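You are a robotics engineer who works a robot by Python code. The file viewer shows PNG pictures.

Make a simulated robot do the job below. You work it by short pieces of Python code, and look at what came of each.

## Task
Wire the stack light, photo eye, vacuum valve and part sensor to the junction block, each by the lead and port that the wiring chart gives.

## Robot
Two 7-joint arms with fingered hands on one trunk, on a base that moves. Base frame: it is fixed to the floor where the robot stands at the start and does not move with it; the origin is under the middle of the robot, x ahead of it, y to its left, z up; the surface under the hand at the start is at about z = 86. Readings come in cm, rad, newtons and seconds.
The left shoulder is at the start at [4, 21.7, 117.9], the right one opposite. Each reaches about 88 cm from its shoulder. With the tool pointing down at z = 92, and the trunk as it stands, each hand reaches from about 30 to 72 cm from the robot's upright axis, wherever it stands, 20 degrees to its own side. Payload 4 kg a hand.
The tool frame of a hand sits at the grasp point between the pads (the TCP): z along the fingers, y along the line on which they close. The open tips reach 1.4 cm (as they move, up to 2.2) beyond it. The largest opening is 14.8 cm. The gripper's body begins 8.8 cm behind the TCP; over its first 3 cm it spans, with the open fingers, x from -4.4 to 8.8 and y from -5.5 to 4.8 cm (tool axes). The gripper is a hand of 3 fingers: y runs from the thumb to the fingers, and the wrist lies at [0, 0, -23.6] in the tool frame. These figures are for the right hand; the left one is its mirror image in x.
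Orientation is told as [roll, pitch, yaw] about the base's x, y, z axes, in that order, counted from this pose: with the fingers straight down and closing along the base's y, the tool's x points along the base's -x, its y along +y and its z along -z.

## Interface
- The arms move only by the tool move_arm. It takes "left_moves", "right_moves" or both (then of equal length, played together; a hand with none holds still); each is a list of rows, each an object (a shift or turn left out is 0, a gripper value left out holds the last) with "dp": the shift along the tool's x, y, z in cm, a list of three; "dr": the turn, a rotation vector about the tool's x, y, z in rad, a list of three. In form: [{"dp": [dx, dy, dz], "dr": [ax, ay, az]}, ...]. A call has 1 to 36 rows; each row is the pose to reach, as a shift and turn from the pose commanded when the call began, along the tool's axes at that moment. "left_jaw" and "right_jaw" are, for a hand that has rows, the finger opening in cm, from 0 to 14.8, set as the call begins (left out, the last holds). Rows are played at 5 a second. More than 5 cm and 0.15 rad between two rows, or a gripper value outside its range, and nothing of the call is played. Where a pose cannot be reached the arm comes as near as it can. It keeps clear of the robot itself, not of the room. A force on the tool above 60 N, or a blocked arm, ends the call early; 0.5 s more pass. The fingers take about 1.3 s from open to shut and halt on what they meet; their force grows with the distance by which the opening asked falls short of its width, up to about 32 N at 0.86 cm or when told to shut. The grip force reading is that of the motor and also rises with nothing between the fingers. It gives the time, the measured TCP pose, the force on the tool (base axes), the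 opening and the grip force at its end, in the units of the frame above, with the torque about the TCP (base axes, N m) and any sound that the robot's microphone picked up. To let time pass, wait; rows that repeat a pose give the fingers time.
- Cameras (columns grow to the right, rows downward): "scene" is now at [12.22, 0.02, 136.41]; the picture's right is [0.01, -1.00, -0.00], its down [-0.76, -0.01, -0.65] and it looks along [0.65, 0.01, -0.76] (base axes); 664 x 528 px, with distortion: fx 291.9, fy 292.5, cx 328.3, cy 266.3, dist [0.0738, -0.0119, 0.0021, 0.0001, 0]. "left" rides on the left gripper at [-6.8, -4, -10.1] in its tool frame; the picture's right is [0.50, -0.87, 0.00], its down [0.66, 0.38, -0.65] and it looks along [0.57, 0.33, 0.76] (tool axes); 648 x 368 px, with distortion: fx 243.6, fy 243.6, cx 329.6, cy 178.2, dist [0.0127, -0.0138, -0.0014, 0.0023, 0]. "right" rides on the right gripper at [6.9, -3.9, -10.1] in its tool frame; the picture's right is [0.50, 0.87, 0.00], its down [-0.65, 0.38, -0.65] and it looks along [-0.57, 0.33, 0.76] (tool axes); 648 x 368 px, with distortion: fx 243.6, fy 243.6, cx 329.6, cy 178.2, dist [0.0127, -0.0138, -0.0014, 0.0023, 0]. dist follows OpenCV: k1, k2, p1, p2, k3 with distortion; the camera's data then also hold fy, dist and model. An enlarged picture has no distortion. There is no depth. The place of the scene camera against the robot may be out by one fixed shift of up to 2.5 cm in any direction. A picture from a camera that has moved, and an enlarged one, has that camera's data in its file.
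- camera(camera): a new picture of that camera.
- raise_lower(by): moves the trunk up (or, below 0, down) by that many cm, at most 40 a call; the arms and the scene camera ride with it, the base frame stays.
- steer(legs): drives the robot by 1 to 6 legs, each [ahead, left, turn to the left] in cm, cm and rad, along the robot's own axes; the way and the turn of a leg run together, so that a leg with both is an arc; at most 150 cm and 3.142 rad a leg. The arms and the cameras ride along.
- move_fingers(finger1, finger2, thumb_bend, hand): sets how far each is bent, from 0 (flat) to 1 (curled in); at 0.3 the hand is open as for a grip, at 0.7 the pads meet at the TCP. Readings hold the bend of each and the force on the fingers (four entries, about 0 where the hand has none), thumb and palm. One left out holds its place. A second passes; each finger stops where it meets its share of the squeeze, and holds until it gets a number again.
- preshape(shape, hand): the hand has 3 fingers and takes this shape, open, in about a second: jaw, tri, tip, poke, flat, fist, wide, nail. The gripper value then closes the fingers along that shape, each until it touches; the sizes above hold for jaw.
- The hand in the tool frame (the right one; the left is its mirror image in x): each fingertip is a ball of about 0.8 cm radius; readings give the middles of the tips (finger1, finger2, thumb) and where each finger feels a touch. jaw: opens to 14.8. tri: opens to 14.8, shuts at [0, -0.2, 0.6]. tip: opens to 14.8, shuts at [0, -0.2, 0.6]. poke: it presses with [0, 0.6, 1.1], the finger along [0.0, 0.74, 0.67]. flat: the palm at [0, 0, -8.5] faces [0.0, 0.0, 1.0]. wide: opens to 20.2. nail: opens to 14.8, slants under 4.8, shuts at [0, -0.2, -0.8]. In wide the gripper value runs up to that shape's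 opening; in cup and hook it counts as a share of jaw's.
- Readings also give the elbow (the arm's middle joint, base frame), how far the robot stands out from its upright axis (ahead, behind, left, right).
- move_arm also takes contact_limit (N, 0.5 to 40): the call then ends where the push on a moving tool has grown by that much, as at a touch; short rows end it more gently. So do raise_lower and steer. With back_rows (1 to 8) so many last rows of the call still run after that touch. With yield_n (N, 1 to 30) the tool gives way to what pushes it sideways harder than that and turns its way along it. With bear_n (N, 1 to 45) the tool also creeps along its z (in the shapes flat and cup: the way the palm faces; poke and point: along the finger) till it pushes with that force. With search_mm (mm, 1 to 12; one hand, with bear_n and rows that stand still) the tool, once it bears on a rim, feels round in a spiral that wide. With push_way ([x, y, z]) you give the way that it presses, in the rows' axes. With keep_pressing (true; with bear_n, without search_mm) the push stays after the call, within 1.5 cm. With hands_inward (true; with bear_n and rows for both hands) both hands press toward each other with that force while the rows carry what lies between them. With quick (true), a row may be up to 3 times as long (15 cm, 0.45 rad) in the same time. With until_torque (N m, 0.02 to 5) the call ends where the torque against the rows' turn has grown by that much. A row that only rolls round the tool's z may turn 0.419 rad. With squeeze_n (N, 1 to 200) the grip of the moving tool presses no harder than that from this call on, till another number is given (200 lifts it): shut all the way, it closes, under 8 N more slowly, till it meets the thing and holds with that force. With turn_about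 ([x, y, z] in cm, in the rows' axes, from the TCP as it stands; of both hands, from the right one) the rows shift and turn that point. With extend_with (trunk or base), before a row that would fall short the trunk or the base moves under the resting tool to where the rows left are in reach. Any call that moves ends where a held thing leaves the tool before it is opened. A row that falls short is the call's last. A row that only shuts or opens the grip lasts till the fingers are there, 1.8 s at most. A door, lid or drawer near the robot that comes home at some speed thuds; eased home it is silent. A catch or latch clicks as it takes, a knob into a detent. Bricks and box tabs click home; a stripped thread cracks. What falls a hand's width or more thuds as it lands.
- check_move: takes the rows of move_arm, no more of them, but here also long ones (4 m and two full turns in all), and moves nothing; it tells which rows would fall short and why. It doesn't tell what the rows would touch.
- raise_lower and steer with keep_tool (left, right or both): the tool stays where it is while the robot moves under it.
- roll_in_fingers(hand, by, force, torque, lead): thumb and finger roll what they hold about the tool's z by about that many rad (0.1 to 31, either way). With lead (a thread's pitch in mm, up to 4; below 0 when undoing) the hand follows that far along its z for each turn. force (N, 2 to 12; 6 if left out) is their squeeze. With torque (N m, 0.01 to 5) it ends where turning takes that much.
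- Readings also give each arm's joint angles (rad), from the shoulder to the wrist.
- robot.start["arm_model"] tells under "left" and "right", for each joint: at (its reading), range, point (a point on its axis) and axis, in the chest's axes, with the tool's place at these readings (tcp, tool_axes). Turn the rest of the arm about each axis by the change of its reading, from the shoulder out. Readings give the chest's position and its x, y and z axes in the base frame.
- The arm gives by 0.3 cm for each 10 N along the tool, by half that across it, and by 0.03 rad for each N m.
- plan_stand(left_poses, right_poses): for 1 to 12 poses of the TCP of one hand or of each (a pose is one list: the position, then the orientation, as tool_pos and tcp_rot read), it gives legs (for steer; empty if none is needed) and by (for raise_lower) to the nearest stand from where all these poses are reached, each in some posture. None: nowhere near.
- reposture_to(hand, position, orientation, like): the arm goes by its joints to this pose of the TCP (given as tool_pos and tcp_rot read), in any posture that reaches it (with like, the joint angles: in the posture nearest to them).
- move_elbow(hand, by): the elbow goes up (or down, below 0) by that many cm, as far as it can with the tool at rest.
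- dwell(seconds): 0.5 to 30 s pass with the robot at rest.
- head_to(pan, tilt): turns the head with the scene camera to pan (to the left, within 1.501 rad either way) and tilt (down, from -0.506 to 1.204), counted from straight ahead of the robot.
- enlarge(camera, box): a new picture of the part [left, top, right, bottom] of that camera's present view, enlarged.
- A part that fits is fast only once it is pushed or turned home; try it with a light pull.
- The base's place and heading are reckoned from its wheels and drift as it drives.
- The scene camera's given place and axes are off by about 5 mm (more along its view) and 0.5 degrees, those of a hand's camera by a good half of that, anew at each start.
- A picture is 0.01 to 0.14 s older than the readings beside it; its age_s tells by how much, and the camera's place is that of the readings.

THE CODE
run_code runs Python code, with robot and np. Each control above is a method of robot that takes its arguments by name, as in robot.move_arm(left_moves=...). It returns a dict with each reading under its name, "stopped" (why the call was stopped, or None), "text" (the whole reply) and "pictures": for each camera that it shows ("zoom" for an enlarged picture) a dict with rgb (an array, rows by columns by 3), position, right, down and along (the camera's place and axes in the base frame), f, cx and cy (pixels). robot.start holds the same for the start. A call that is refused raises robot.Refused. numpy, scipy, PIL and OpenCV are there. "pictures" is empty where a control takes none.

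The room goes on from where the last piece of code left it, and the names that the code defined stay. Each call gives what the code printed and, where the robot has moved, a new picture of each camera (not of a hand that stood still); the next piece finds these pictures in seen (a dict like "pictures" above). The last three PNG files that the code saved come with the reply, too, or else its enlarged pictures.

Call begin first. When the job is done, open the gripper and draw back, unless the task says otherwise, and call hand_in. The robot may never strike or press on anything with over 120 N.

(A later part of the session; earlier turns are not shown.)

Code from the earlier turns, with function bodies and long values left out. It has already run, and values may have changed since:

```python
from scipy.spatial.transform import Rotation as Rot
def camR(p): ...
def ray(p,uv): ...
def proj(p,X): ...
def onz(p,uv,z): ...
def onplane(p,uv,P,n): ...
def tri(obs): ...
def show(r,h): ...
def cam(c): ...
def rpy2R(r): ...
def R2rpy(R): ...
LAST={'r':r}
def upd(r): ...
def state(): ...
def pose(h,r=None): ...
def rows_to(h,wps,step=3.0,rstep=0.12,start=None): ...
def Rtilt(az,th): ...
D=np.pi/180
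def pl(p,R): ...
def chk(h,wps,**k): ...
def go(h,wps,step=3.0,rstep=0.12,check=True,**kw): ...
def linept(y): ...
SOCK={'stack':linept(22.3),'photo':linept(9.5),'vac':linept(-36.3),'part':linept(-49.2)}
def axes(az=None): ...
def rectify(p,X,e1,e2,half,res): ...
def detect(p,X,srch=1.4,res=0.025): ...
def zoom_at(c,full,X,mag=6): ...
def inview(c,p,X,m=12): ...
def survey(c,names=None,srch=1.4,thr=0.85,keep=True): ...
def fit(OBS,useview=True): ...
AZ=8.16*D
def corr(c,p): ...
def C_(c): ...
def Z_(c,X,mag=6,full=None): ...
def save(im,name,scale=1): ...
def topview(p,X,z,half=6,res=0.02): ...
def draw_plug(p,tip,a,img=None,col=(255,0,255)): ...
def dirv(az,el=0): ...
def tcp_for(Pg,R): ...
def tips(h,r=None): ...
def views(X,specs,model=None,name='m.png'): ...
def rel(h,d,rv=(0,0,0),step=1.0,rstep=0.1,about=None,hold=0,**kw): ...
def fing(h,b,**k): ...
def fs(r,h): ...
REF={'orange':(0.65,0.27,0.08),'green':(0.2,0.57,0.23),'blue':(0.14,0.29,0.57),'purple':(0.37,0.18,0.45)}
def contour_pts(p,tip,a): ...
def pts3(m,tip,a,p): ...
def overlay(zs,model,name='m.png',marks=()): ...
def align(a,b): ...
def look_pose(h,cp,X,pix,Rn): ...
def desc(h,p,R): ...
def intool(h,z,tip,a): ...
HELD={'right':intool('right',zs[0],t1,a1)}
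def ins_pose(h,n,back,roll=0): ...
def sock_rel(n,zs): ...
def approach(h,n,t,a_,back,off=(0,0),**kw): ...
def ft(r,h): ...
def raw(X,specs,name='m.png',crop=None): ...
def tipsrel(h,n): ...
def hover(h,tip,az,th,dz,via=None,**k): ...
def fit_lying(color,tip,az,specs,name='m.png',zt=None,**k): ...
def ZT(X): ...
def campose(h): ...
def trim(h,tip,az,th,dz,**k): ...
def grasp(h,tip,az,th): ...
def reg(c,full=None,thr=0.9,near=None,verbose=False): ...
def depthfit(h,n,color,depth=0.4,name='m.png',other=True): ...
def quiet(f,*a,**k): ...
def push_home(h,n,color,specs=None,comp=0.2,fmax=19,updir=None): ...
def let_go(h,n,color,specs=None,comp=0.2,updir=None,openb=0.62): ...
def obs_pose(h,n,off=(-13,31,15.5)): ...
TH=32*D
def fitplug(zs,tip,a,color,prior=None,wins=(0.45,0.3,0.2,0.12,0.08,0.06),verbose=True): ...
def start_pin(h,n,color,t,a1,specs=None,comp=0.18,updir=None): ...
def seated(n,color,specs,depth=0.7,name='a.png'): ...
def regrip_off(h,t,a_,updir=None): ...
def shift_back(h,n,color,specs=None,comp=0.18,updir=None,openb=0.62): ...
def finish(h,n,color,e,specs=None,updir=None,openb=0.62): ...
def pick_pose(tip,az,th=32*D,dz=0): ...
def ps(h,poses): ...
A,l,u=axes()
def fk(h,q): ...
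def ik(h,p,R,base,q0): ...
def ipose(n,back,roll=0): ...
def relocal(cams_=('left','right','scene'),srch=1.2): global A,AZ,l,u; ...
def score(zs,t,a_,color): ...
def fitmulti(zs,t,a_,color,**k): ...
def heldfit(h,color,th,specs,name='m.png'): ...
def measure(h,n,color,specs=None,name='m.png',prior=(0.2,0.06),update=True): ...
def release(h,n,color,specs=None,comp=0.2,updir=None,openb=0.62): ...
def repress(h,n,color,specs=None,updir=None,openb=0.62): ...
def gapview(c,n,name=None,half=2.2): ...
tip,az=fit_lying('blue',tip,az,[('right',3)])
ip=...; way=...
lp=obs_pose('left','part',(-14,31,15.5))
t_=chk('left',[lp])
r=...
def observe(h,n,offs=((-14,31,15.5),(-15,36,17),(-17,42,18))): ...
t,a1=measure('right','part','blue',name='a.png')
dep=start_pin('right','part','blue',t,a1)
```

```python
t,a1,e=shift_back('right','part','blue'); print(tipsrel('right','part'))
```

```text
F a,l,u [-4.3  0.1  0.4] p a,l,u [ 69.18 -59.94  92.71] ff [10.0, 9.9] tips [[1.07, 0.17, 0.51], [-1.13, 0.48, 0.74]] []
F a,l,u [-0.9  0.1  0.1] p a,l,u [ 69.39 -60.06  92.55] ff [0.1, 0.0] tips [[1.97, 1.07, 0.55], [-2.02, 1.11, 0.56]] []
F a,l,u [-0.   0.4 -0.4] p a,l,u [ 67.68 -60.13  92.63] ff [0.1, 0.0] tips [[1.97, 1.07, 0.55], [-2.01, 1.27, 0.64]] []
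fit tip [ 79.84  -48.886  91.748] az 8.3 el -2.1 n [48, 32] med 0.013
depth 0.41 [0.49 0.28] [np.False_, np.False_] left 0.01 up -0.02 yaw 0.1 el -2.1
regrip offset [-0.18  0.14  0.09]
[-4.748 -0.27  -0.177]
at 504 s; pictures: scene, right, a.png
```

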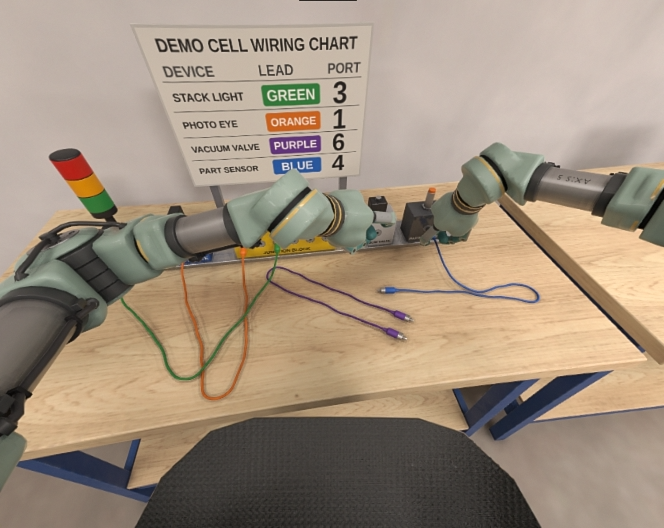

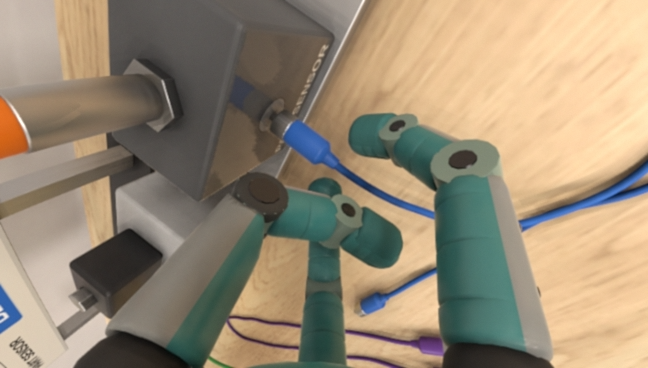

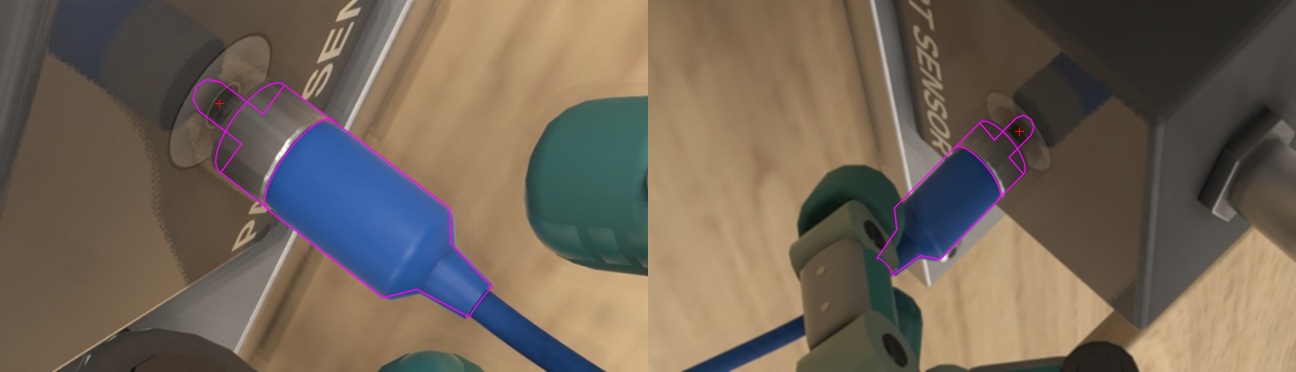

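```python
def finish(h,n,color,e,specs=None,updir=None,openb=0.62):
    if np.linalg.norm(e)>0.08: rel(h,np.clip(e,-0.5,0.5),step=0.15,hold=1)
    for b in [0.68,0.73,0.76]:
        r=fing(h,b); ft(r,h)
    if min(r[h+'_finger forces'][:2])<4: print('no grip'); return False
    ok=push_home(h,n,color,specs,updir=updir)
    if ok: release(h,n,color,specs,updir=updir,openb=openb)
    return ok
print(finish('right','part','blue',e+0.05*u))
```

```text
F a,l,u [-0.2 -0.6 -0.1] p a,l,u [ 67.63 -59.89  92.67] ff [1.2, 1.0] tips [[0.93, 0.61, 0.57], [-1.0, 0.49, 0.54]] []
F a,l,u [-2.4 -0.2 -0. ] p a,l,u [ 67.5  -59.89  92.67] ff [7.0, 6.9] tips [[0.81, 0.27, 0.45], [-0.7, 0.24, 0.41]] []
F a,l,u [-4.2 -0.   0.1] p a,l,u [ 67.4  -59.91  92.69] ff [10.2, 9.7] tips [[0.72, 0.15, 0.33], [-0.81, 0.12, 0.39]] []
   depth 0.35 yaw -1.4 el -0.8 F -4.2
F a,l,u [-8.1  0.1  0.1] p a,l,u [ 67.66 -59.88  92.77] ff [11.2, 10.7] tips [[0.74, 0.27, 0.41], [-0.83, 0.3, 0.43]] []
   depth 0.36 yaw -1.2 el 0.4 F -8.1
F a,l,u [-10.7   0.7   0.1] p a,l,u [ 67.85 -59.83  92.96] ff [11.8, 12.1] tips [[0.65, 0.48, 0.37], [-0.79, 0.48, 0.42]] []
   depth 0.42 yaw -1.3 el 0.1 F -10.7
F a,l,u [-10.5   0.9   0.2] p a,l,u [ 68.28 -60.1   92.89] ff [10.2, 10.1] tips [[0.68, 0.6, 0.43], [-0.73, 0.59, 0.38]] ['heard: snap']
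   depth 0.80 yaw -0.5 el -1.6 F -10.5
F a,l,u [-13.3   1.5   0.3] p a,l,u [ 68.34 -60.01  92.9 ] ff [12.3, 13.5] tips [[0.68, 0.6, 0.43], [-0.73, 0.59, 0.38]] []
   depth 0.95 yaw 0.4 el -1.0 F -13.3
F a,l,u [-6.6  0.2 -0.2] p a,l,u [ 68.1  -59.96  92.76] ff [9.5, 9.2] tips [[0.69, 0.4, 0.36], [-0.77, 0.32, 0.35]] []
F a,l,u [-1.8  0.1  0.2] p a,l,u [ 68.38 -59.99  92.94] ff [0.1, 0.1] tips [[2.06, 1.16, 0.61], [-2.12, 1.2, 0.6]] []
F a,l,u [-0.5 -0.1  0.2] p a,l,u [ 67.49 -60.11  94.36] ff [0.0, 0.0] tips [[2.06, 1.16, 0.61], [-1.89, 1.23, 0.55]] []
fit tip [ 80.343 -48.818  91.764] az 8.5 el -0.3 n [43, 35] med 0.014
depth 0.92 [0.97 0.83] [np.False_, np.False_] left 0.00 up -0.01 yaw 0.2 el -0.3
True
at 518 s; pictures: scene, right, a.png
```

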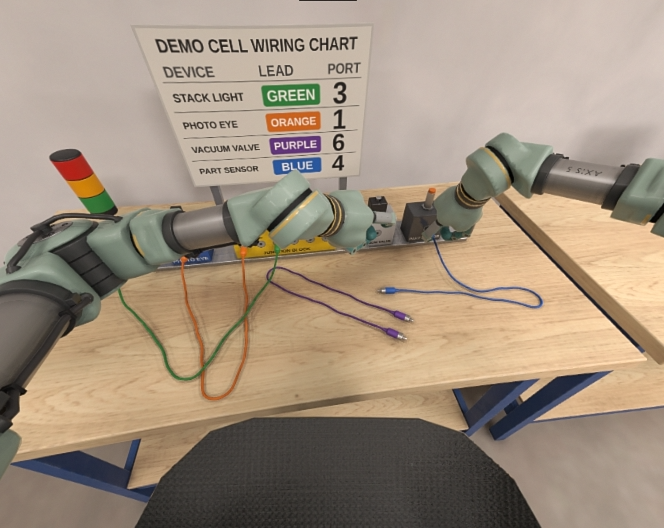

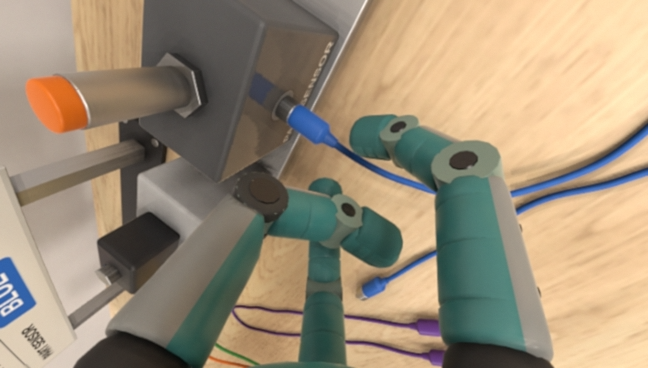

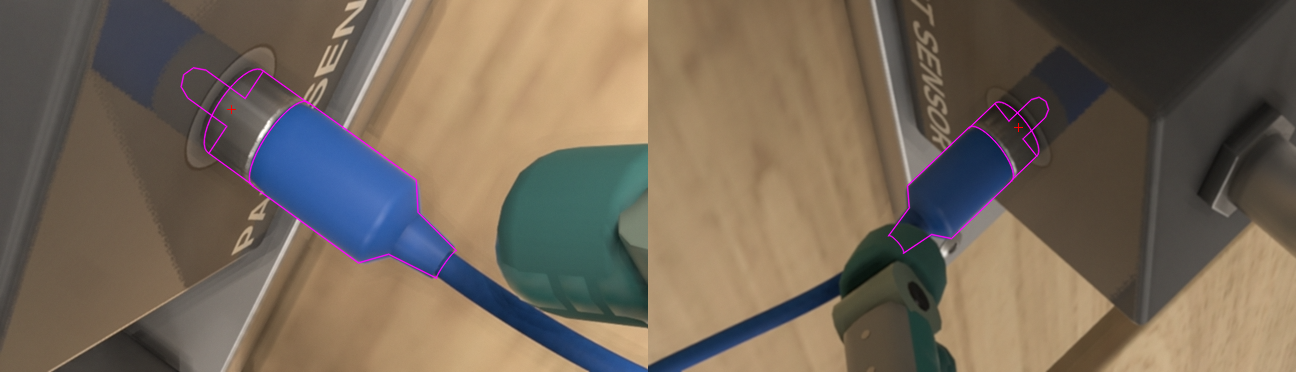

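```python
r=rel('right',-4*A+7*u,step=1.5)
lp=look_pose('left',np.array([52,-2,108.]),np.array([65,-35,88.]),(330,70),Rtilt(10*D,25*D)); t_=chk('left',[lp]); print(t_)
if t_.startswith('every'): r=go('left',lp)
state()
X=np.array([62.5,-38,86.9]); save(np.hstack([topview(Z_(c,X,6),X,86.9) for c in ('scene','left')]),'m.png')
```

```text
every row is in reach
left fingertips at the last pose, as now bent (base frame): [[52.3, -13.2, 102.5], [52.0, -16.2, 105.0], [48.6, -12.5, 105.9]]
at 523 s; pictures: scene, right, left, m.png
```

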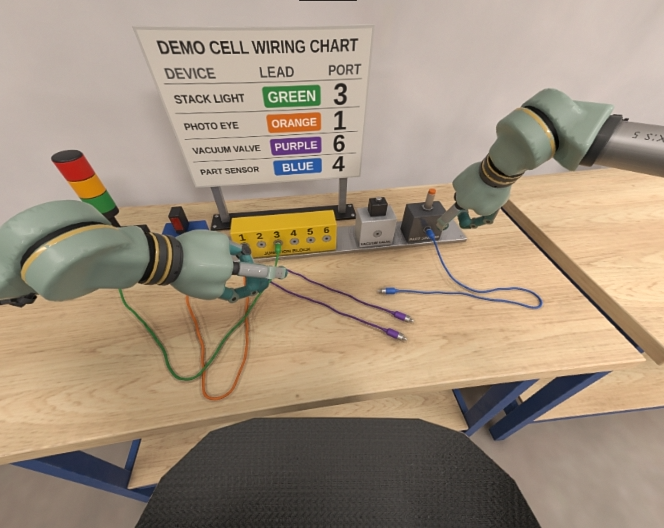

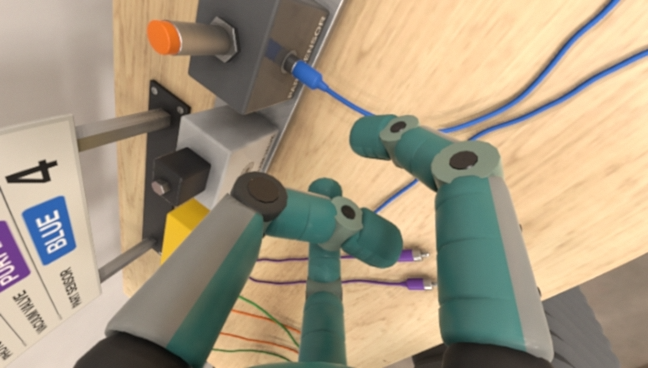

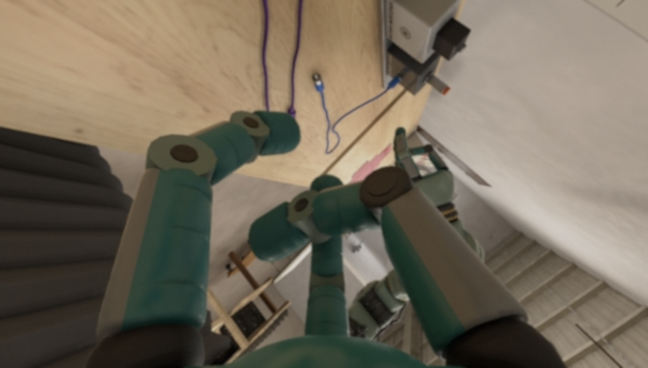

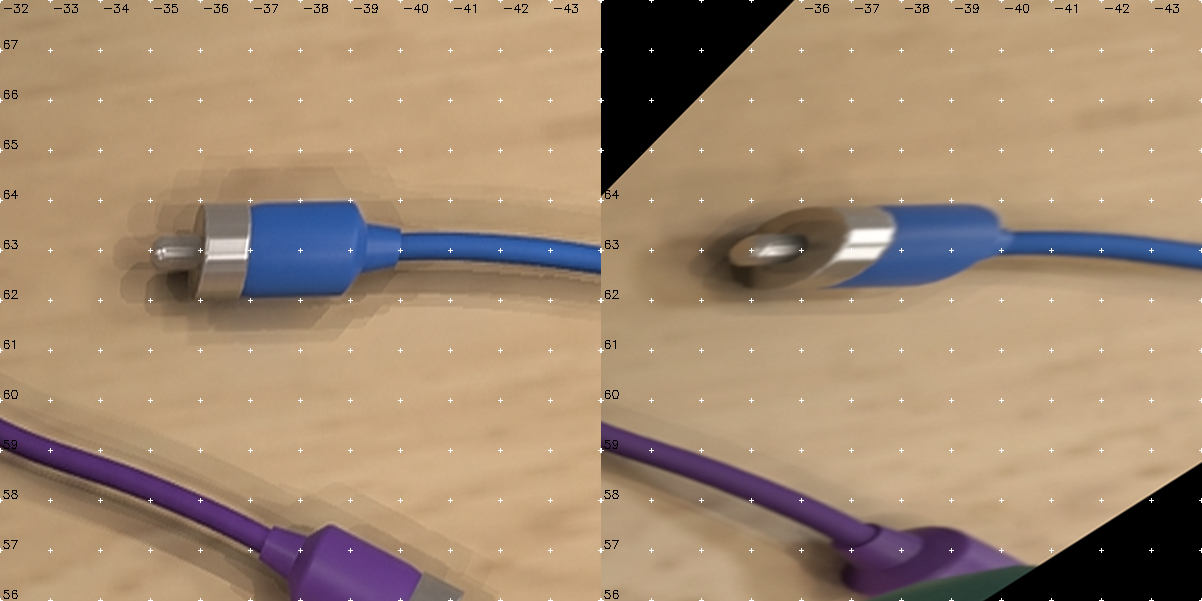

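```python
b2=np.array([62.92,-35.05,86.9]); az=91.8*D
wps=[pick_pose(b2+[0,-3,0],az,TH,12),pick_pose(b2,az,TH,6),pick_pose(b2,az,TH,2.2)]
t_=chk('right',wps+[pick_pose(b2,az)]); print(t_)
if t_.startswith('every'):
    r=fing('right',0.615)
    r=go('right',wps[:2]); r=go('right',wps[2:],step=1.0,contact_limit=3); state()
    tip,az=fit_lying('blue',b2,az,[('right',3)],name='a.png'); print(tip-b2)
    if np.linalg.norm(tip-b2)<0.6 and grasp('right',tip,az,TH):
        r=rel('right',[0,0,4],step=0.8); fs(state(),'right')
        heldfit('right','blue',TH,[('right',3.5),('left',6)])
        ROLL=22*D; ip=ins_pose('right','p4',3.5,ROLL); desc('right',*ip)
```

```text
every row is in reach
right fingertips at the last pose, as now bent (base frame): [[65.0, -38.5, 86.6], [61.0, -38.6, 86.6], [63.1, -42.2, 89.5]]
fit tip [ 63.09  -35.224  86.906] az 91.2 el 0.0 n [38] med 0.009
[ 0.17  -0.174  0.006]
trim [ 0.171 -0.154 -1.098] [-0.004 -0.002 -0.014]
!! stopped in row 14 (right hand): the force on the tool changed by as much as was asked; the commanded pose now lies on the row's line, as far along as the tool got
bend [0.62, 0.62, 1.0] ff [1.0, 3.3, 0.0, 0.0, 0.0, 0.0] gf 2.1 tips [[1.91, 1.13, 0.68], [-1.84, 1.17, 0.62]] touch [[1.6, 1.44, 1.59], [-1.66, 1.63, 1.61], None] F None
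[87.055 87.07 ] 86.9096734983789
!! stopped in row 6 (right hand): the force on the tool changed by as much as was asked; the commanded pose now lies on the row's line, as far along as the tool got
bend [0.63, 0.64, 1.0] ff [1.1, 2.5, 0.0, 0.0, 0.0, 0.1] gf 2.3 tips [[1.84, 0.85, 0.58], [-1.73, 1.01, 0.64]] touch [[1.31, 1.32, 1.58], [-1.23, 1.43, 1.52], None] F [0.22, -0.09, 1.79]
[87.124 86.978]
bend [0.65, 0.66, 1.0] ff [4.9, 4.5, 0.1, 0.1, 0.0, 0.1] gf 4.9 tips [[1.39, 0.6, 0.9], [-1.27, 0.63, 0.95]] touch [[0.92, 0.66, 1.24], [-0.79, 0.63, 1.16], None] F [-0.18, -0.84, 3.66]
bend [0.67, 0.67, 1.0] ff [7.3, 6.8, 0.0, 0.0, 0.0, 0.0] gf 7.2 tips [[1.19, 0.3, 0.68], [-1.24, 0.35, 0.75]] touch [[0.65, 0.25, 0.65], [-0.79, 0.35, 0.92], None] F [0.11, -0.43, 0.84]
bend [0.69, 0.68, 1.0] ff [10.4, 9.7, 0.0, 0.0, 0.1, 0.1] gf 10.1 tips [[1.21, 0.05, 0.7], [-1.28, 0.21, 0.63]] touch [[0.7, 0.2, 0.72], [-0.79, 0.22, 0.77], None] F [-0.12, -0.31, -0.03]
bend [0.7, 0.68, 1.0] ff [11.3, 10.9, 0.1, 0.0, 0.1, 0.1] gf 10.8 tips [[1.08, -0.03, 0.47], [-1.28, 0.21, 0.63]] touch [[0.63, 0.08, 0.53], [-0.71, 0.19, 0.71], None] F [-0.36, -0.34, 0.13]
bend [0.7, 0.68, 1.0] ff [11.3, 10.8, 0.0, 0.1, 0.1, 0.0] gf 11.3 tips [[1.08, -0.03, 0.47], [-1.28, 0.21, 0.63]] touch [[0.66, 0.13, 0.6], [-0.83, 0.2, 0.65], None] F [-0.31, 0.03, -0.35]
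fit score 59.2 [ 62.861 -34.647  91.268] az 95.6 el 0.4
(array([-0.32 , -2.52 ,  2.179]), array([-0.077, -0.851,  0.519]))
right tcp [ 67.905 -16.599  92.135] z [ 0.473  0.355 -0.807] wrist [ 56.74  -24.966 111.17 ] cam [ 66.643 -26.699  99.287]
at 546 s; pictures: scene, right, a.png, m.png
```

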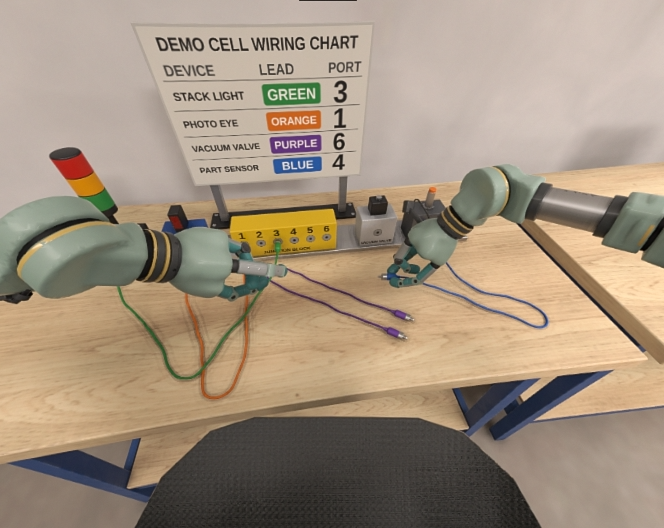

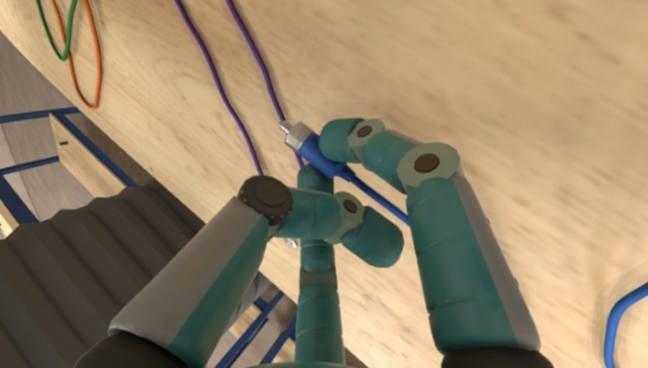

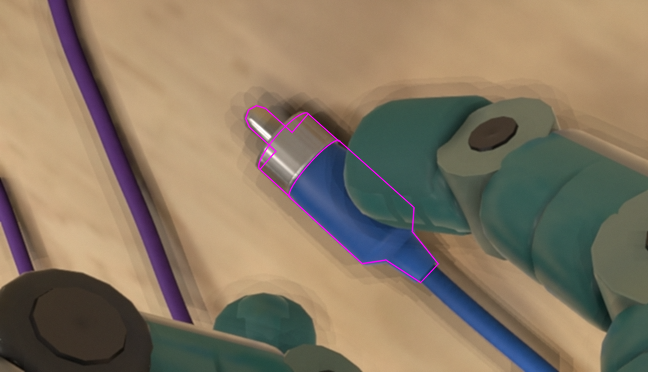

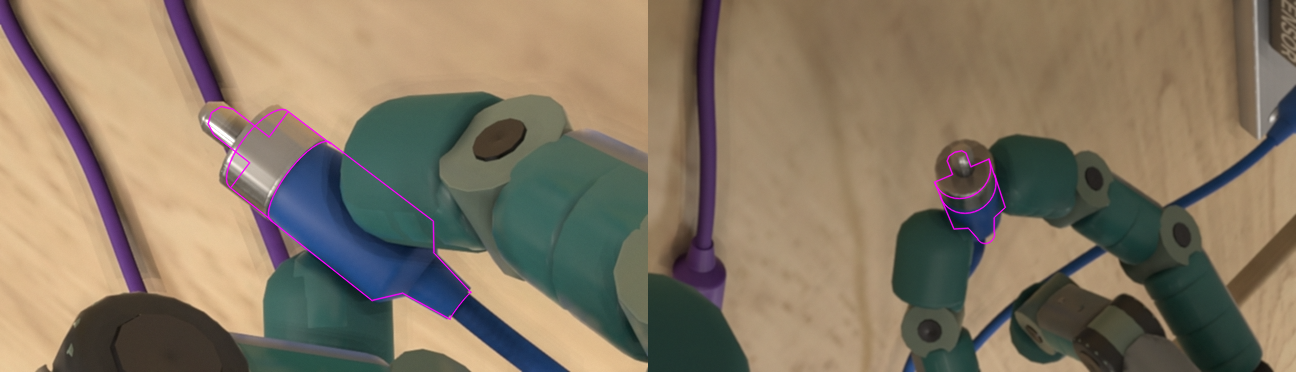

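```python
HELD['right']=(np.array([-0.35,-2.58,2.15]),np.array([-0.05,-0.89,0.453]))
observe('left','p4',offs=((-13,26,23),(-15,30,24)))
ip=ins_pose('right','p4',5,ROLL); desc('right',*ip)
way=[(np.array([61,-28,97.]),Rtilt(70*D,30*D)),(ip[0]+[-3,-1,3],ip[1]),ip]
t_=chk('right',way+[ins_pose('right','p4',-2,ROLL)]); print(t_)
if t_.startswith('every'):
    r=go('right',way[:2],step=1.5,rstep=0.08); r=go('right',[ip],step=1.0,contact_limit=3); fs(state(),'right')
    t,a1=measure('right','p4','blue',name='a.png')
```

```text
left tcp [ 60.285  -2.11  108.322] z [ 0.623 -0.408 -0.668] wrist [ 45.587   7.513 124.08 ] cam [ 58.014   8.511 114.651]
(-13, 26, 23) -8 30
right tcp [ 66.46  -16.994  92.273] z [ 0.404  0.373 -0.835] wrist [ 56.929 -25.804 111.984] cam [ 66.179 -27.092  99.533]
every row is in reach
right fingertips at the last pose, as now bent (base frame): [[73.6, -16.9, 91.4], [73.3, -14.6, 92.1], [69.2, -17.2, 94.2]]
bend [0.7, 0.68, 1.0] ff [10.9, 10.4, 0.1, 0.1, 0.0, 0.1] gf 11.2 tips [[1.08, -0.03, 0.47], [-1.28, 0.21, 0.63]] touch [[0.56, 0.08, 0.63], [-0.74, 0.18, 0.67], None] F [-0.06, 0.16, -0.45]
fit score 48.7 [ 69.681 -16.138  91.702] az 8.1 el 0.9
   [('right', array([0.  , 0.16, 0.11])), ('left', array([0.  , 0.  , 0.01]))] tip rel socket: along -4.98 left -0.06 up 0.05 | yaw err -0.1 el 0.9
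at 557 s; pictures: scene, right, left, a.png
```

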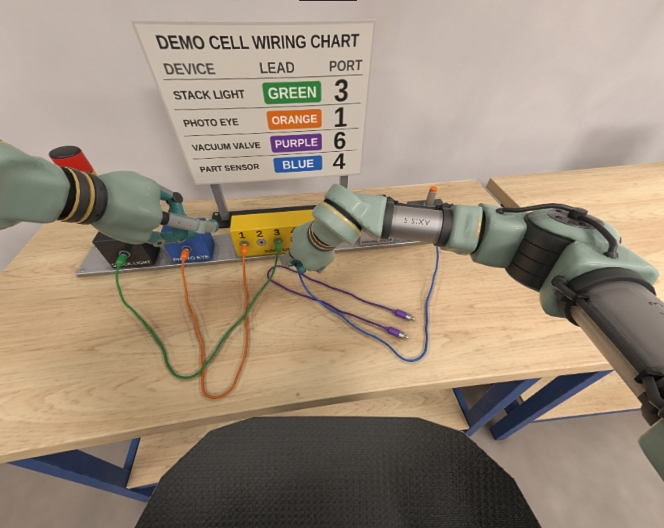

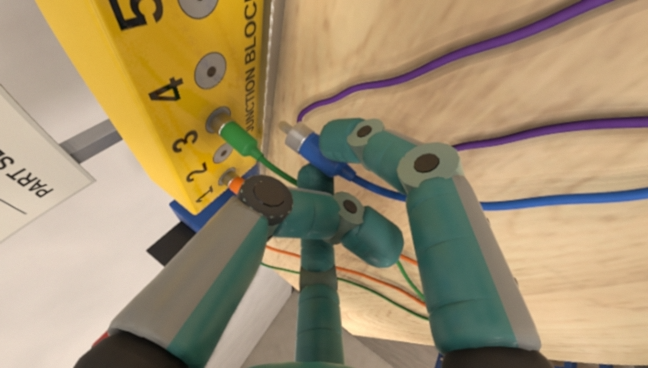

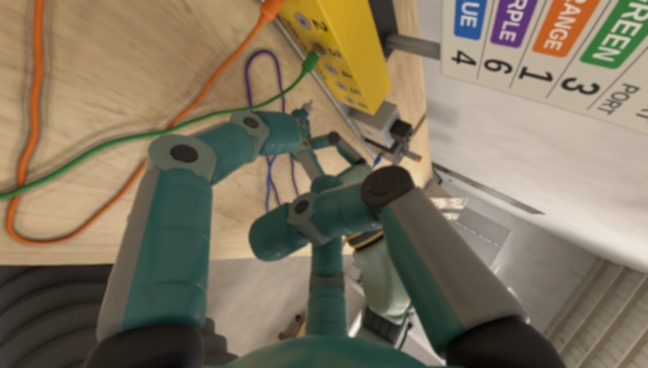

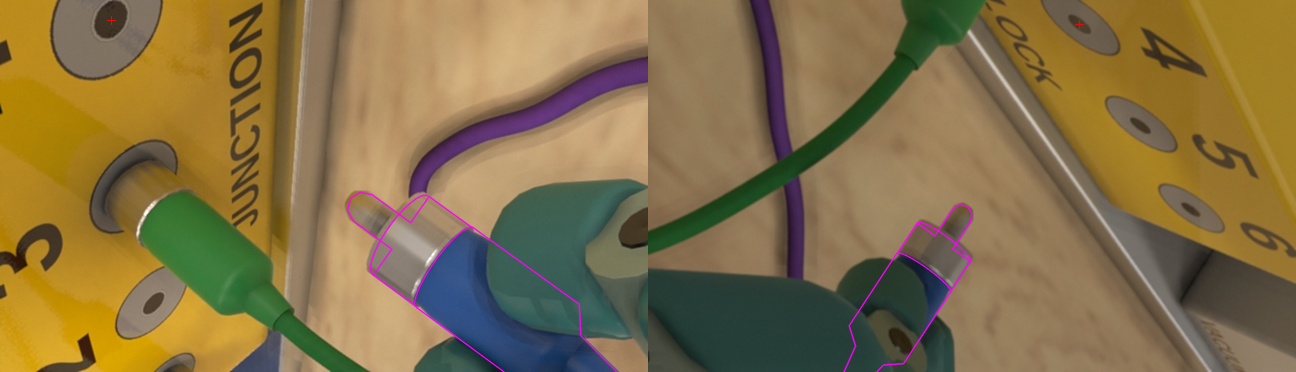

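```python
UD=Rot.from_rotvec(A*ROLL).apply(u)
dep=start_pin('right','p4','blue',t,a1,updir=UD); print(dep)
```

```text
fit score 47.5 [ 73.772 -15.449  91.629] az 8.1 el -0.3
   [('right', array([0.06, 0.09, 0.09])), ('left', array([0.01, 0.01, 0.01]))] tip rel socket: along -0.83 left 0.03 up -0.02 | yaw err -0.1 el -0.3
F a,l,u [ 0.2 -0.2 -0.3] p a,l,u [ 68.1  -26.35  92.27] ff [10.9, 10.3] tips [[1.08, -0.03, 0.47], [-1.28, 0.21, 0.63]] []
F a,l,u [ 0.3  0.1 -0.3] p a,l,u [ 68.44 -26.22  92.28] ff [10.8, 10.4] tips [[1.08, -0.03, 0.47], [-1.28, 0.21, 0.63]] []
F a,l,u [-2.2  0.2 -0.2] p a,l,u [ 68.51 -26.4   92.44] ff [11.4, 10.7] tips [[1.08, -0.03, 0.47], [-1.28, 0.21, 0.63]] []
F a,l,u [-4.2 -0.3 -0.3] p a,l,u [ 68.77 -26.32  92.39] ff [11.8, 10.9] tips [[1.14, 0.04, 0.5], [-1.28, 0.33, 0.58]] []
F a,l,u [-5.9 -0.5  0.1] p a,l,u [ 68.99 -26.51  92.53] ff [11.9, 11.2] tips [[1.14, 0.04, 0.5], [-1.33, 0.39, 0.52]] []
F a,l,u [-8.6 -1.1  0.4] p a,l,u [ 69.02 -26.37  92.56] ff [12.4, 11.3] tips [[1.07, 0.25, 0.43], [-1.21, 0.48, 0.61]] []
F a,l,u [-10.4  -0.6   0.5] p a,l,u [ 69.31 -26.29  92.66] ff [12.4, 11.5] tips [[1.07, 0.25, 0.43], [-1.28, 0.6, 0.67]] []
   own cam: depth 0.46 left 0.00 yaw 1.2 el -1.9
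0.45522987095447764
at 570 s; pictures: scene, right, a.png, m.png
```

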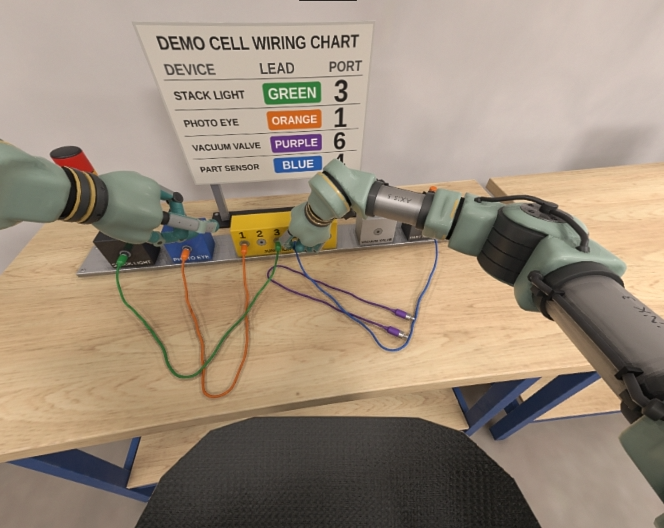

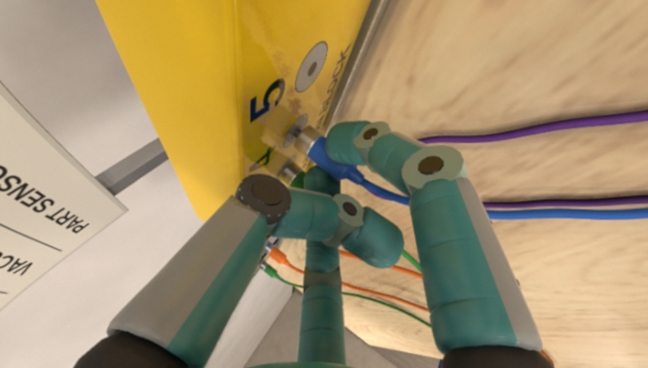

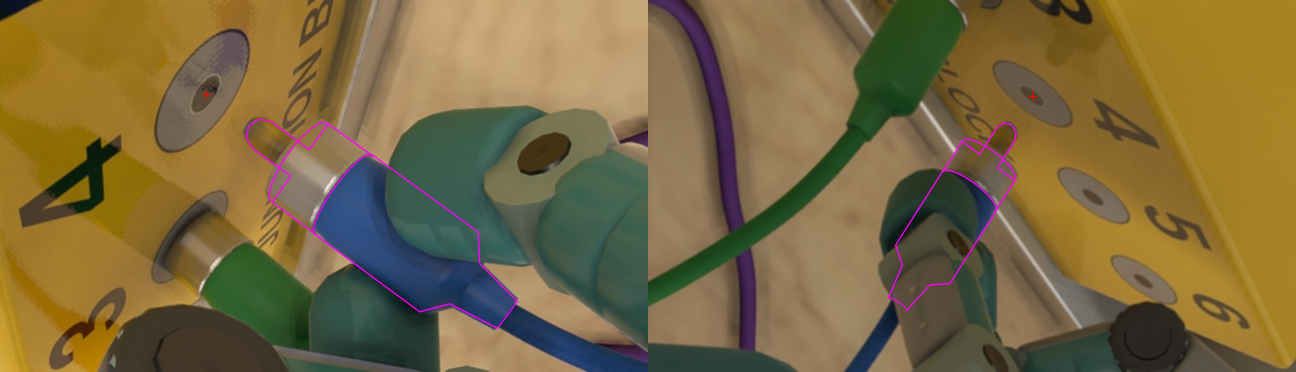

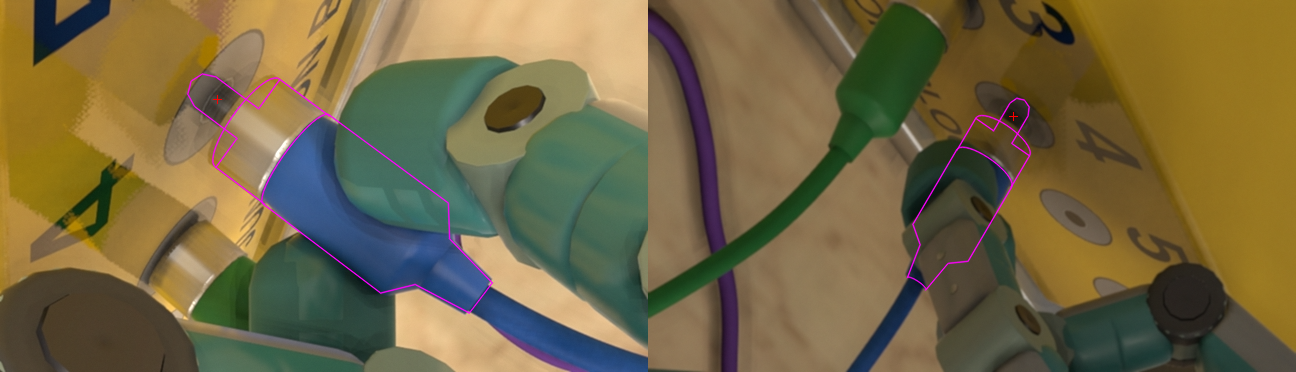

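```python
t,a1,e=shift_back('right','p4','blue',updir=UD,openb=0.625)
```

```text
F a,l,u [-5.  -0.6  0.3] p a,l,u [ 69.25 -26.33  92.46] ff [11.1, 9.9] tips [[1.07, 0.25, 0.43], [-1.17, 0.46, 0.63]] []
F a,l,u [-1.3 -0.2  0.1] p a,l,u [ 69.24 -26.32  92.45] ff [0.0, 0.0] tips [[2.11, 1.08, 0.55], [-2.14, 1.18, 0.68]] []
F a,l,u [-0.2  0.1  0.2] p a,l,u [ 67.7  -26.43  92.5 ] ff [0.1, 0.1] tips [[2.02, 1.12, 0.6], [-1.95, 1.22, 0.52]] []
fit tip [ 75.053 -15.304  91.635] az 8.4 el -0.8 n [47, 32] med 0.012
depth 0.46 [0.46 0.46] [np.True_, np.True_] left -0.01 up -0.02 yaw 0.2 el -0.8
regrip offset [-0.11  0.09  0.07]
at 574 s; pictures: scene, right, a.png
```

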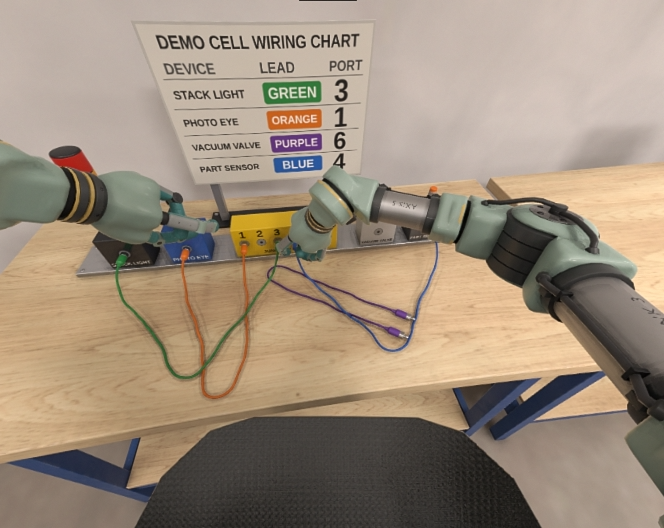

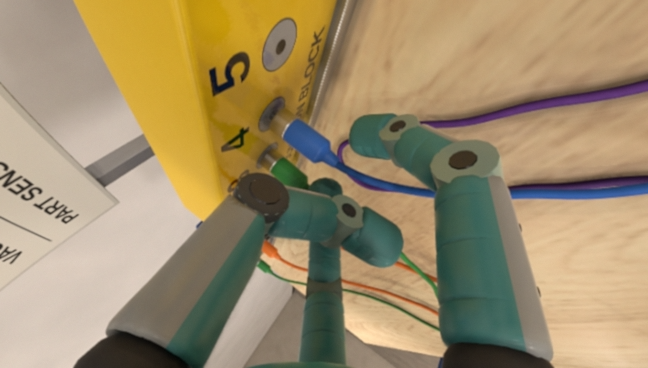

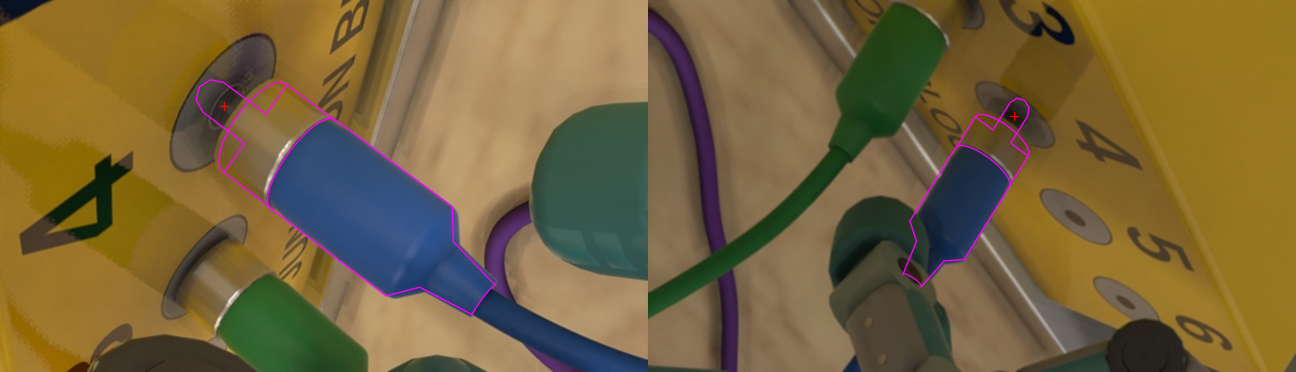

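```python
print(finish('right','p4','blue',e+0.05*UD,updir=UD,openb=0.625))
```

```text
F a,l,u [-0.2 -0.4  0.1] p a,l,u [ 67.54 -26.36  92.58] ff [1.2, 0.8] tips [[0.92, 0.55, 0.59], [-1.18, 0.51, 0.52]] []
F a,l,u [-3.4 -0.1 -0.1] p a,l,u [ 67.43 -26.25  92.62] ff [9.1, 9.0] tips [[0.59, 0.25, 0.36], [-0.84, 0.14, 0.43]] []
F a,l,u [-4.6  0.4  0. ] p a,l,u [ 67.43 -26.23  92.62] ff [9.9, 9.7] tips [[0.67, 0.24, 0.41], [-0.77, 0.13, 0.4]] []
   depth 0.44 yaw -0.8 el -1.4 F -4.6
F a,l,u [-7.8  0.4  0.4] p a,l,u [ 67.52 -26.19  92.64] ff [10.4, 12.1] tips [[0.71, 0.42, 0.39], [-0.78, 0.24, 0.36]] []
   depth 0.45 yaw -1.6 el -0.2 F -7.8
F a,l,u [-11.2   1.    0.4] p a,l,u [ 67.74 -26.21  92.67] ff [11.1, 13.0] tips [[0.75, 0.5, 0.44], [-0.75, 0.5, 0.49]] []
   depth 0.46 yaw -2.0 el 1.1 F -11.2
F a,l,u [-13.1   2.    0.2] p a,l,u [ 67.93 -26.3   92.74] ff [11.7, 12.8] tips [[0.7, 0.67, 0.48], [-0.7, 0.68, 0.54]] []
   depth 0.52 yaw -1.4 el 0.5 F -13.1
F a,l,u [-10.9   1.3   0.2] p a,l,u [ 68.34 -26.49  92.89] ff [10.1, 12.2] tips [[0.82, 0.6, 0.56], [-0.76, 0.68, 0.47]] ['heard: snap']
   depth 0.96 yaw -0.2 el 0.3 F -10.9
F a,l,u [-15.8   0.3   1.5] p a,l,u [ 68.52 -26.51  92.94] ff [13.6, 13.4] tips [[0.78, 0.73, 0.54], [-0.64, 0.96, 0.56]] []
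   depth 0.96 yaw -0.1 el 0.3 F -15.8
F a,l,u [-5.7  2.8 -0.9] p a,l,u [ 68.13 -26.51  92.74] ff [8.2, 10.2] tips [[0.69, 0.38, 0.35], [-0.8, 0.48, 0.38]] []
F a,l,u [-1.2  0.5 -0. ] p a,l,u [ 68.6  -26.72  92.82] ff [0.1, 0.0] tips [[2.06, 1.13, 0.61], [-1.94, 1.18, 0.6]] []
F a,l,u [-0.7 -0.3  0.1] p a,l,u [ 67.38 -27.2   94.22] ff [0.1, 0.0] tips [[2.06, 1.13, 0.61], [-1.94, 1.18, 0.6]] []
fit tip [ 75.528 -15.199  91.632] az 9.1 el -0.5 n [43, 30] med 0.01
depth 0.94 [0.95 0.95] [np.True_, np.True_] left 0.03 up -0.02 yaw 0.9 el -0.5
True
at 591 s; pictures: scene, right, a.png
```

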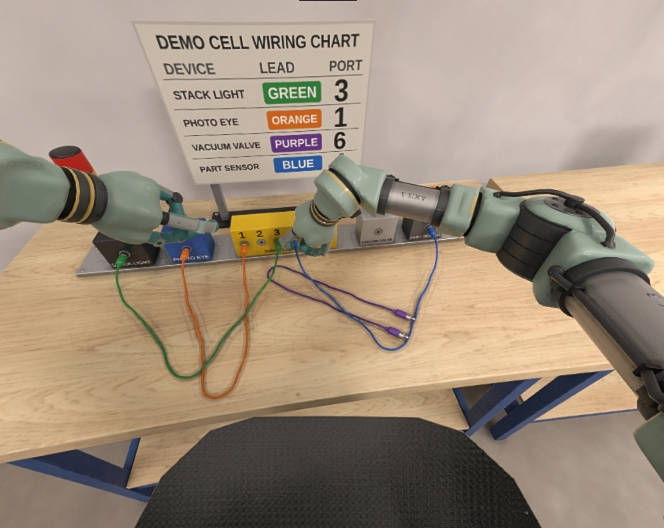

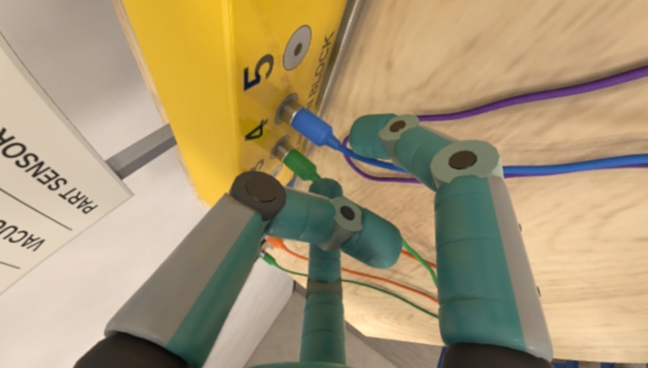

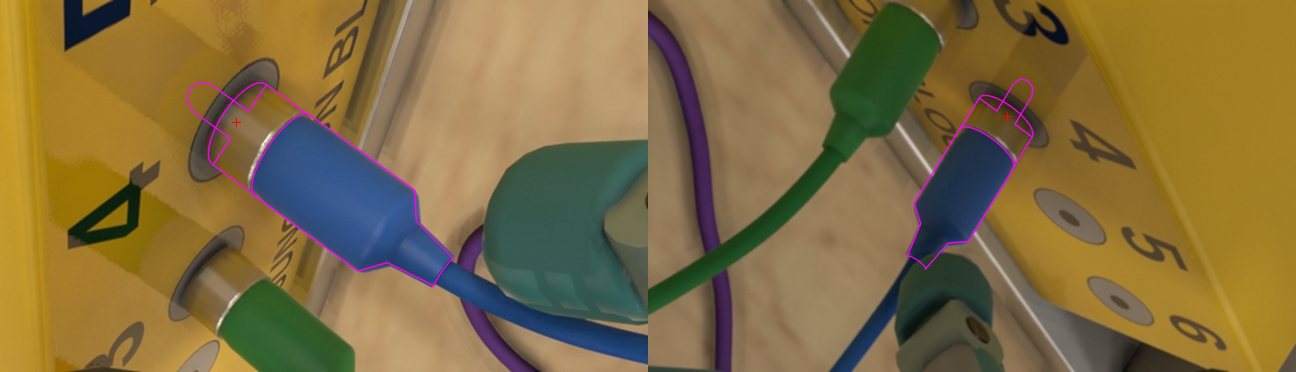

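```python
r=rel('right',-3*A+6*UD,step=1.5)
op=look_pose('right',np.array([58,-66,110.]),np.array([56,-38,87.]),(330,70),Rtilt(10*D,25*D)); desc('right',*op); t_=chk('right',[op]); print(t_)
if t_.startswith('every'): r=go('right',op)
state()
X=np.array([54,-36,86.9]); save(np.hstack([topview(Z_(c,X,m),X,86.9,half=11,res=0.03) for c,m in (('scene',4),('right',2))]),'m.png')
```

```text
right tcp [ 54.364 -55.172 105.072] z [ 0.163  0.626 -0.762] wrist [ 50.522 -69.951 123.066] cam [ 58. -66. 110.]
every row is in reach
right fingertips at the last pose, as now bent (base frame): [[54.2, -56.4, 103.2], [52.9, -53.4, 105.4], [51.3, -57.9, 107.1]]
at 596 s; pictures: scene, right, m.png
```

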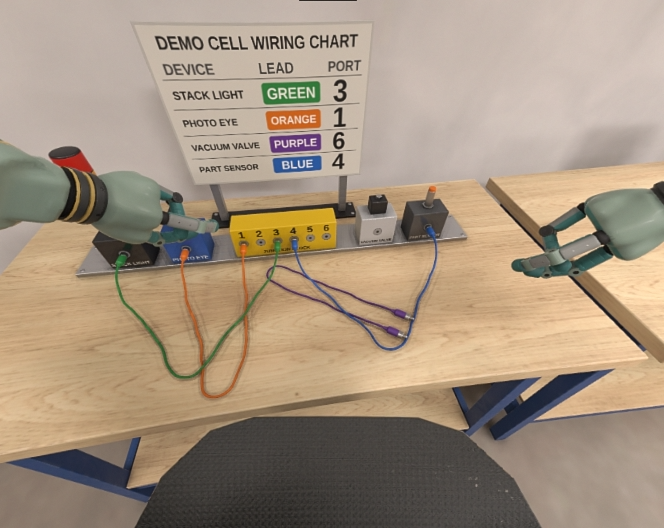

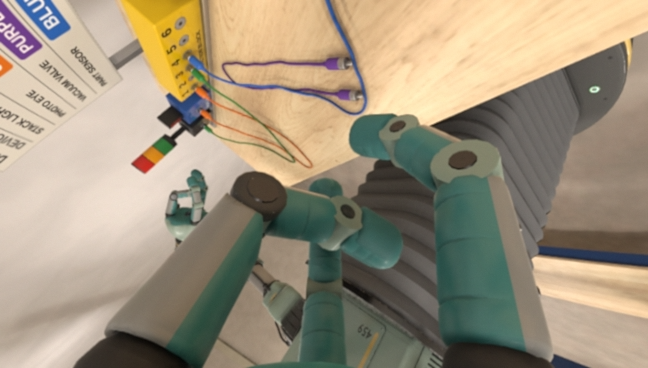

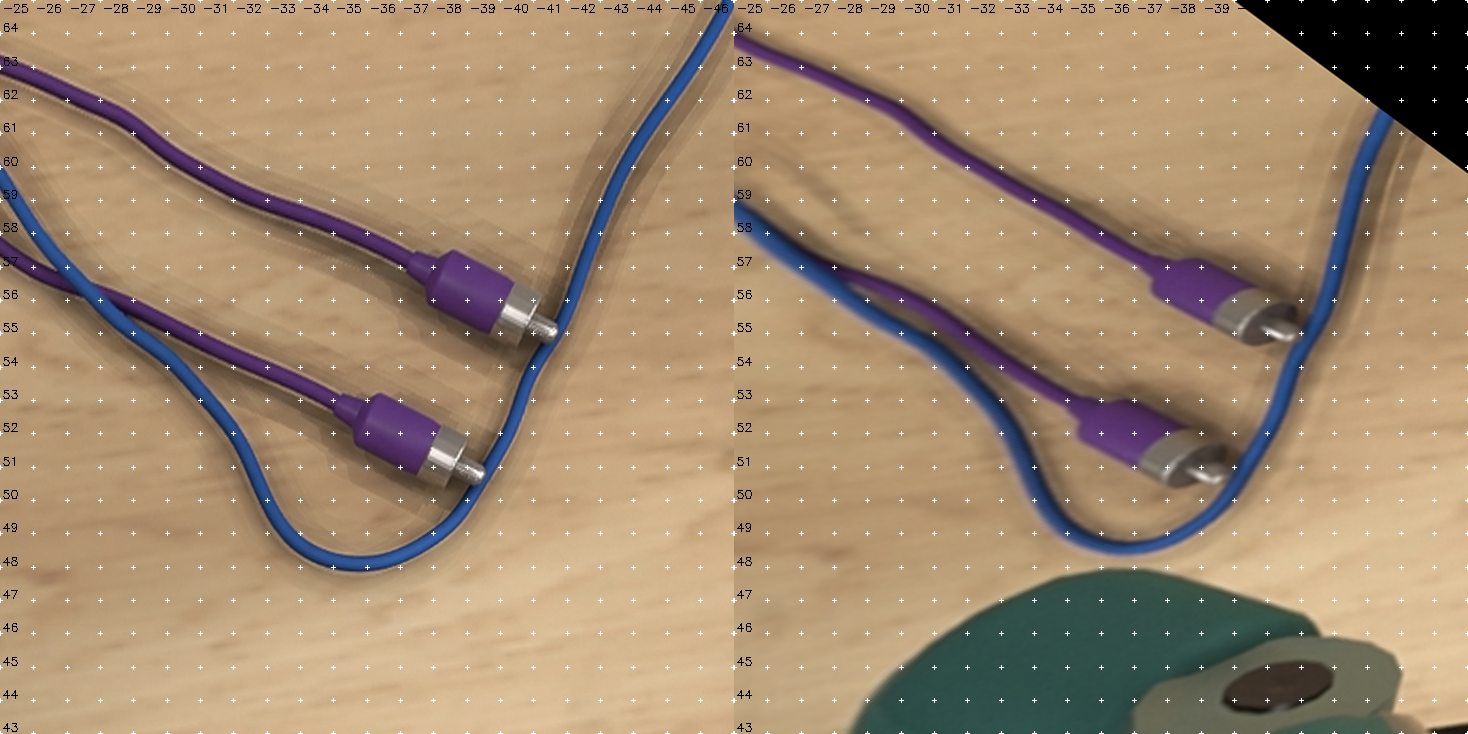

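```python
pu1=np.array([55.0,-41.75,86.92]); pu2=np.array([50.7,-39.55,86.92]); az=-115.5*D
wps=[(np.array([55,-46,102.]),Rtilt(-20*D,20*D)),pick_pose(pu1,az,TH,10),pick_pose(pu1,az,TH,2.2)]
print(chk('right',wps+[pick_pose(pu1,az)]))
wl=[pick_pose(pu1+[0,12,0],-60*D,TH,14),pick_pose(pu1,az,TH,8),pick_pose(pu1,az,TH,2.2)]
print(chk('left',wl+[pick_pose(pu1,az)]))
print(LAST['r']['right_joint angles'])
```

```text
every row is in reach
right fingertips at the last pose, as now bent (base frame): [[54.6, -37.8, 86.8], [58.3, -39.5, 86.7], [58.0, -35.3, 89.6]]
every row is in reach
left fingertips at the last pose, as now bent (base frame): [[58.4, -39.5, 87.1], [54.8, -37.8, 87.0], [58.2, -35.4, 89.9]]
[1.346, 1.314, -1.187, 1.845, -1.501, 1.482, -0.195]
at 596 s; pictures: scene
```

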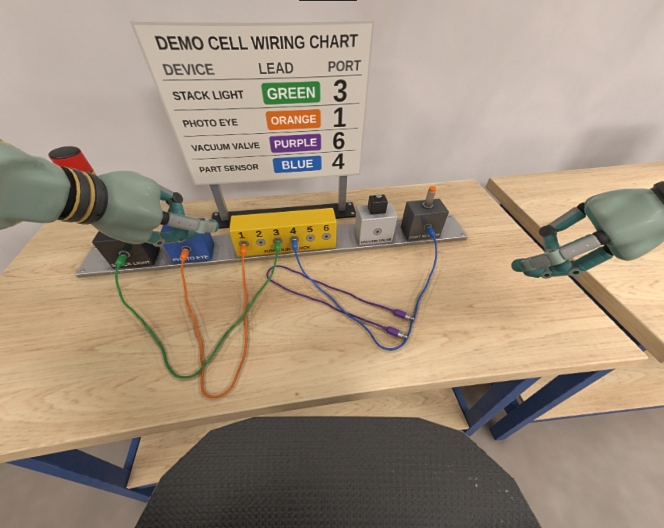

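```python
r=fing('right',0.615)
r=go('right',wps[:2]); r=go('right',wps[2:],step=1.2,contact_limit=3); state(); print(r['right_joint angles'],r['right_elbow'])
z=Z_('right',pu1-2.8*dirv(az),3); uv=proj(z,pu1-2.6*dirv(az)+[0.3,0,0.6]).astype(int); c=z['rgb'][uv[1]-3:uv[1]+4,uv[0]-3:uv[0]+4].reshape(-1,3).mean(0); print(c,c/c.sum())
tip,az=fit_lying('purple',pu1,az,[('right',3)],name='a.png'); print(tip-pu1)
```

```text
[1.52, 0.243, -1.824, 1.456, -2.419, 2.358, 2.356] [49.1, -52.11, 117.54]
[106.061  65.531 134.612] [0.346 0.214 0.44 ]
fit tip [ 55.234 -41.526  86.928] az -116.5 el -0.0 n [43] med 0.01
[0.234 0.224 0.008]
at 608 s; pictures: scene, right, a.png
```

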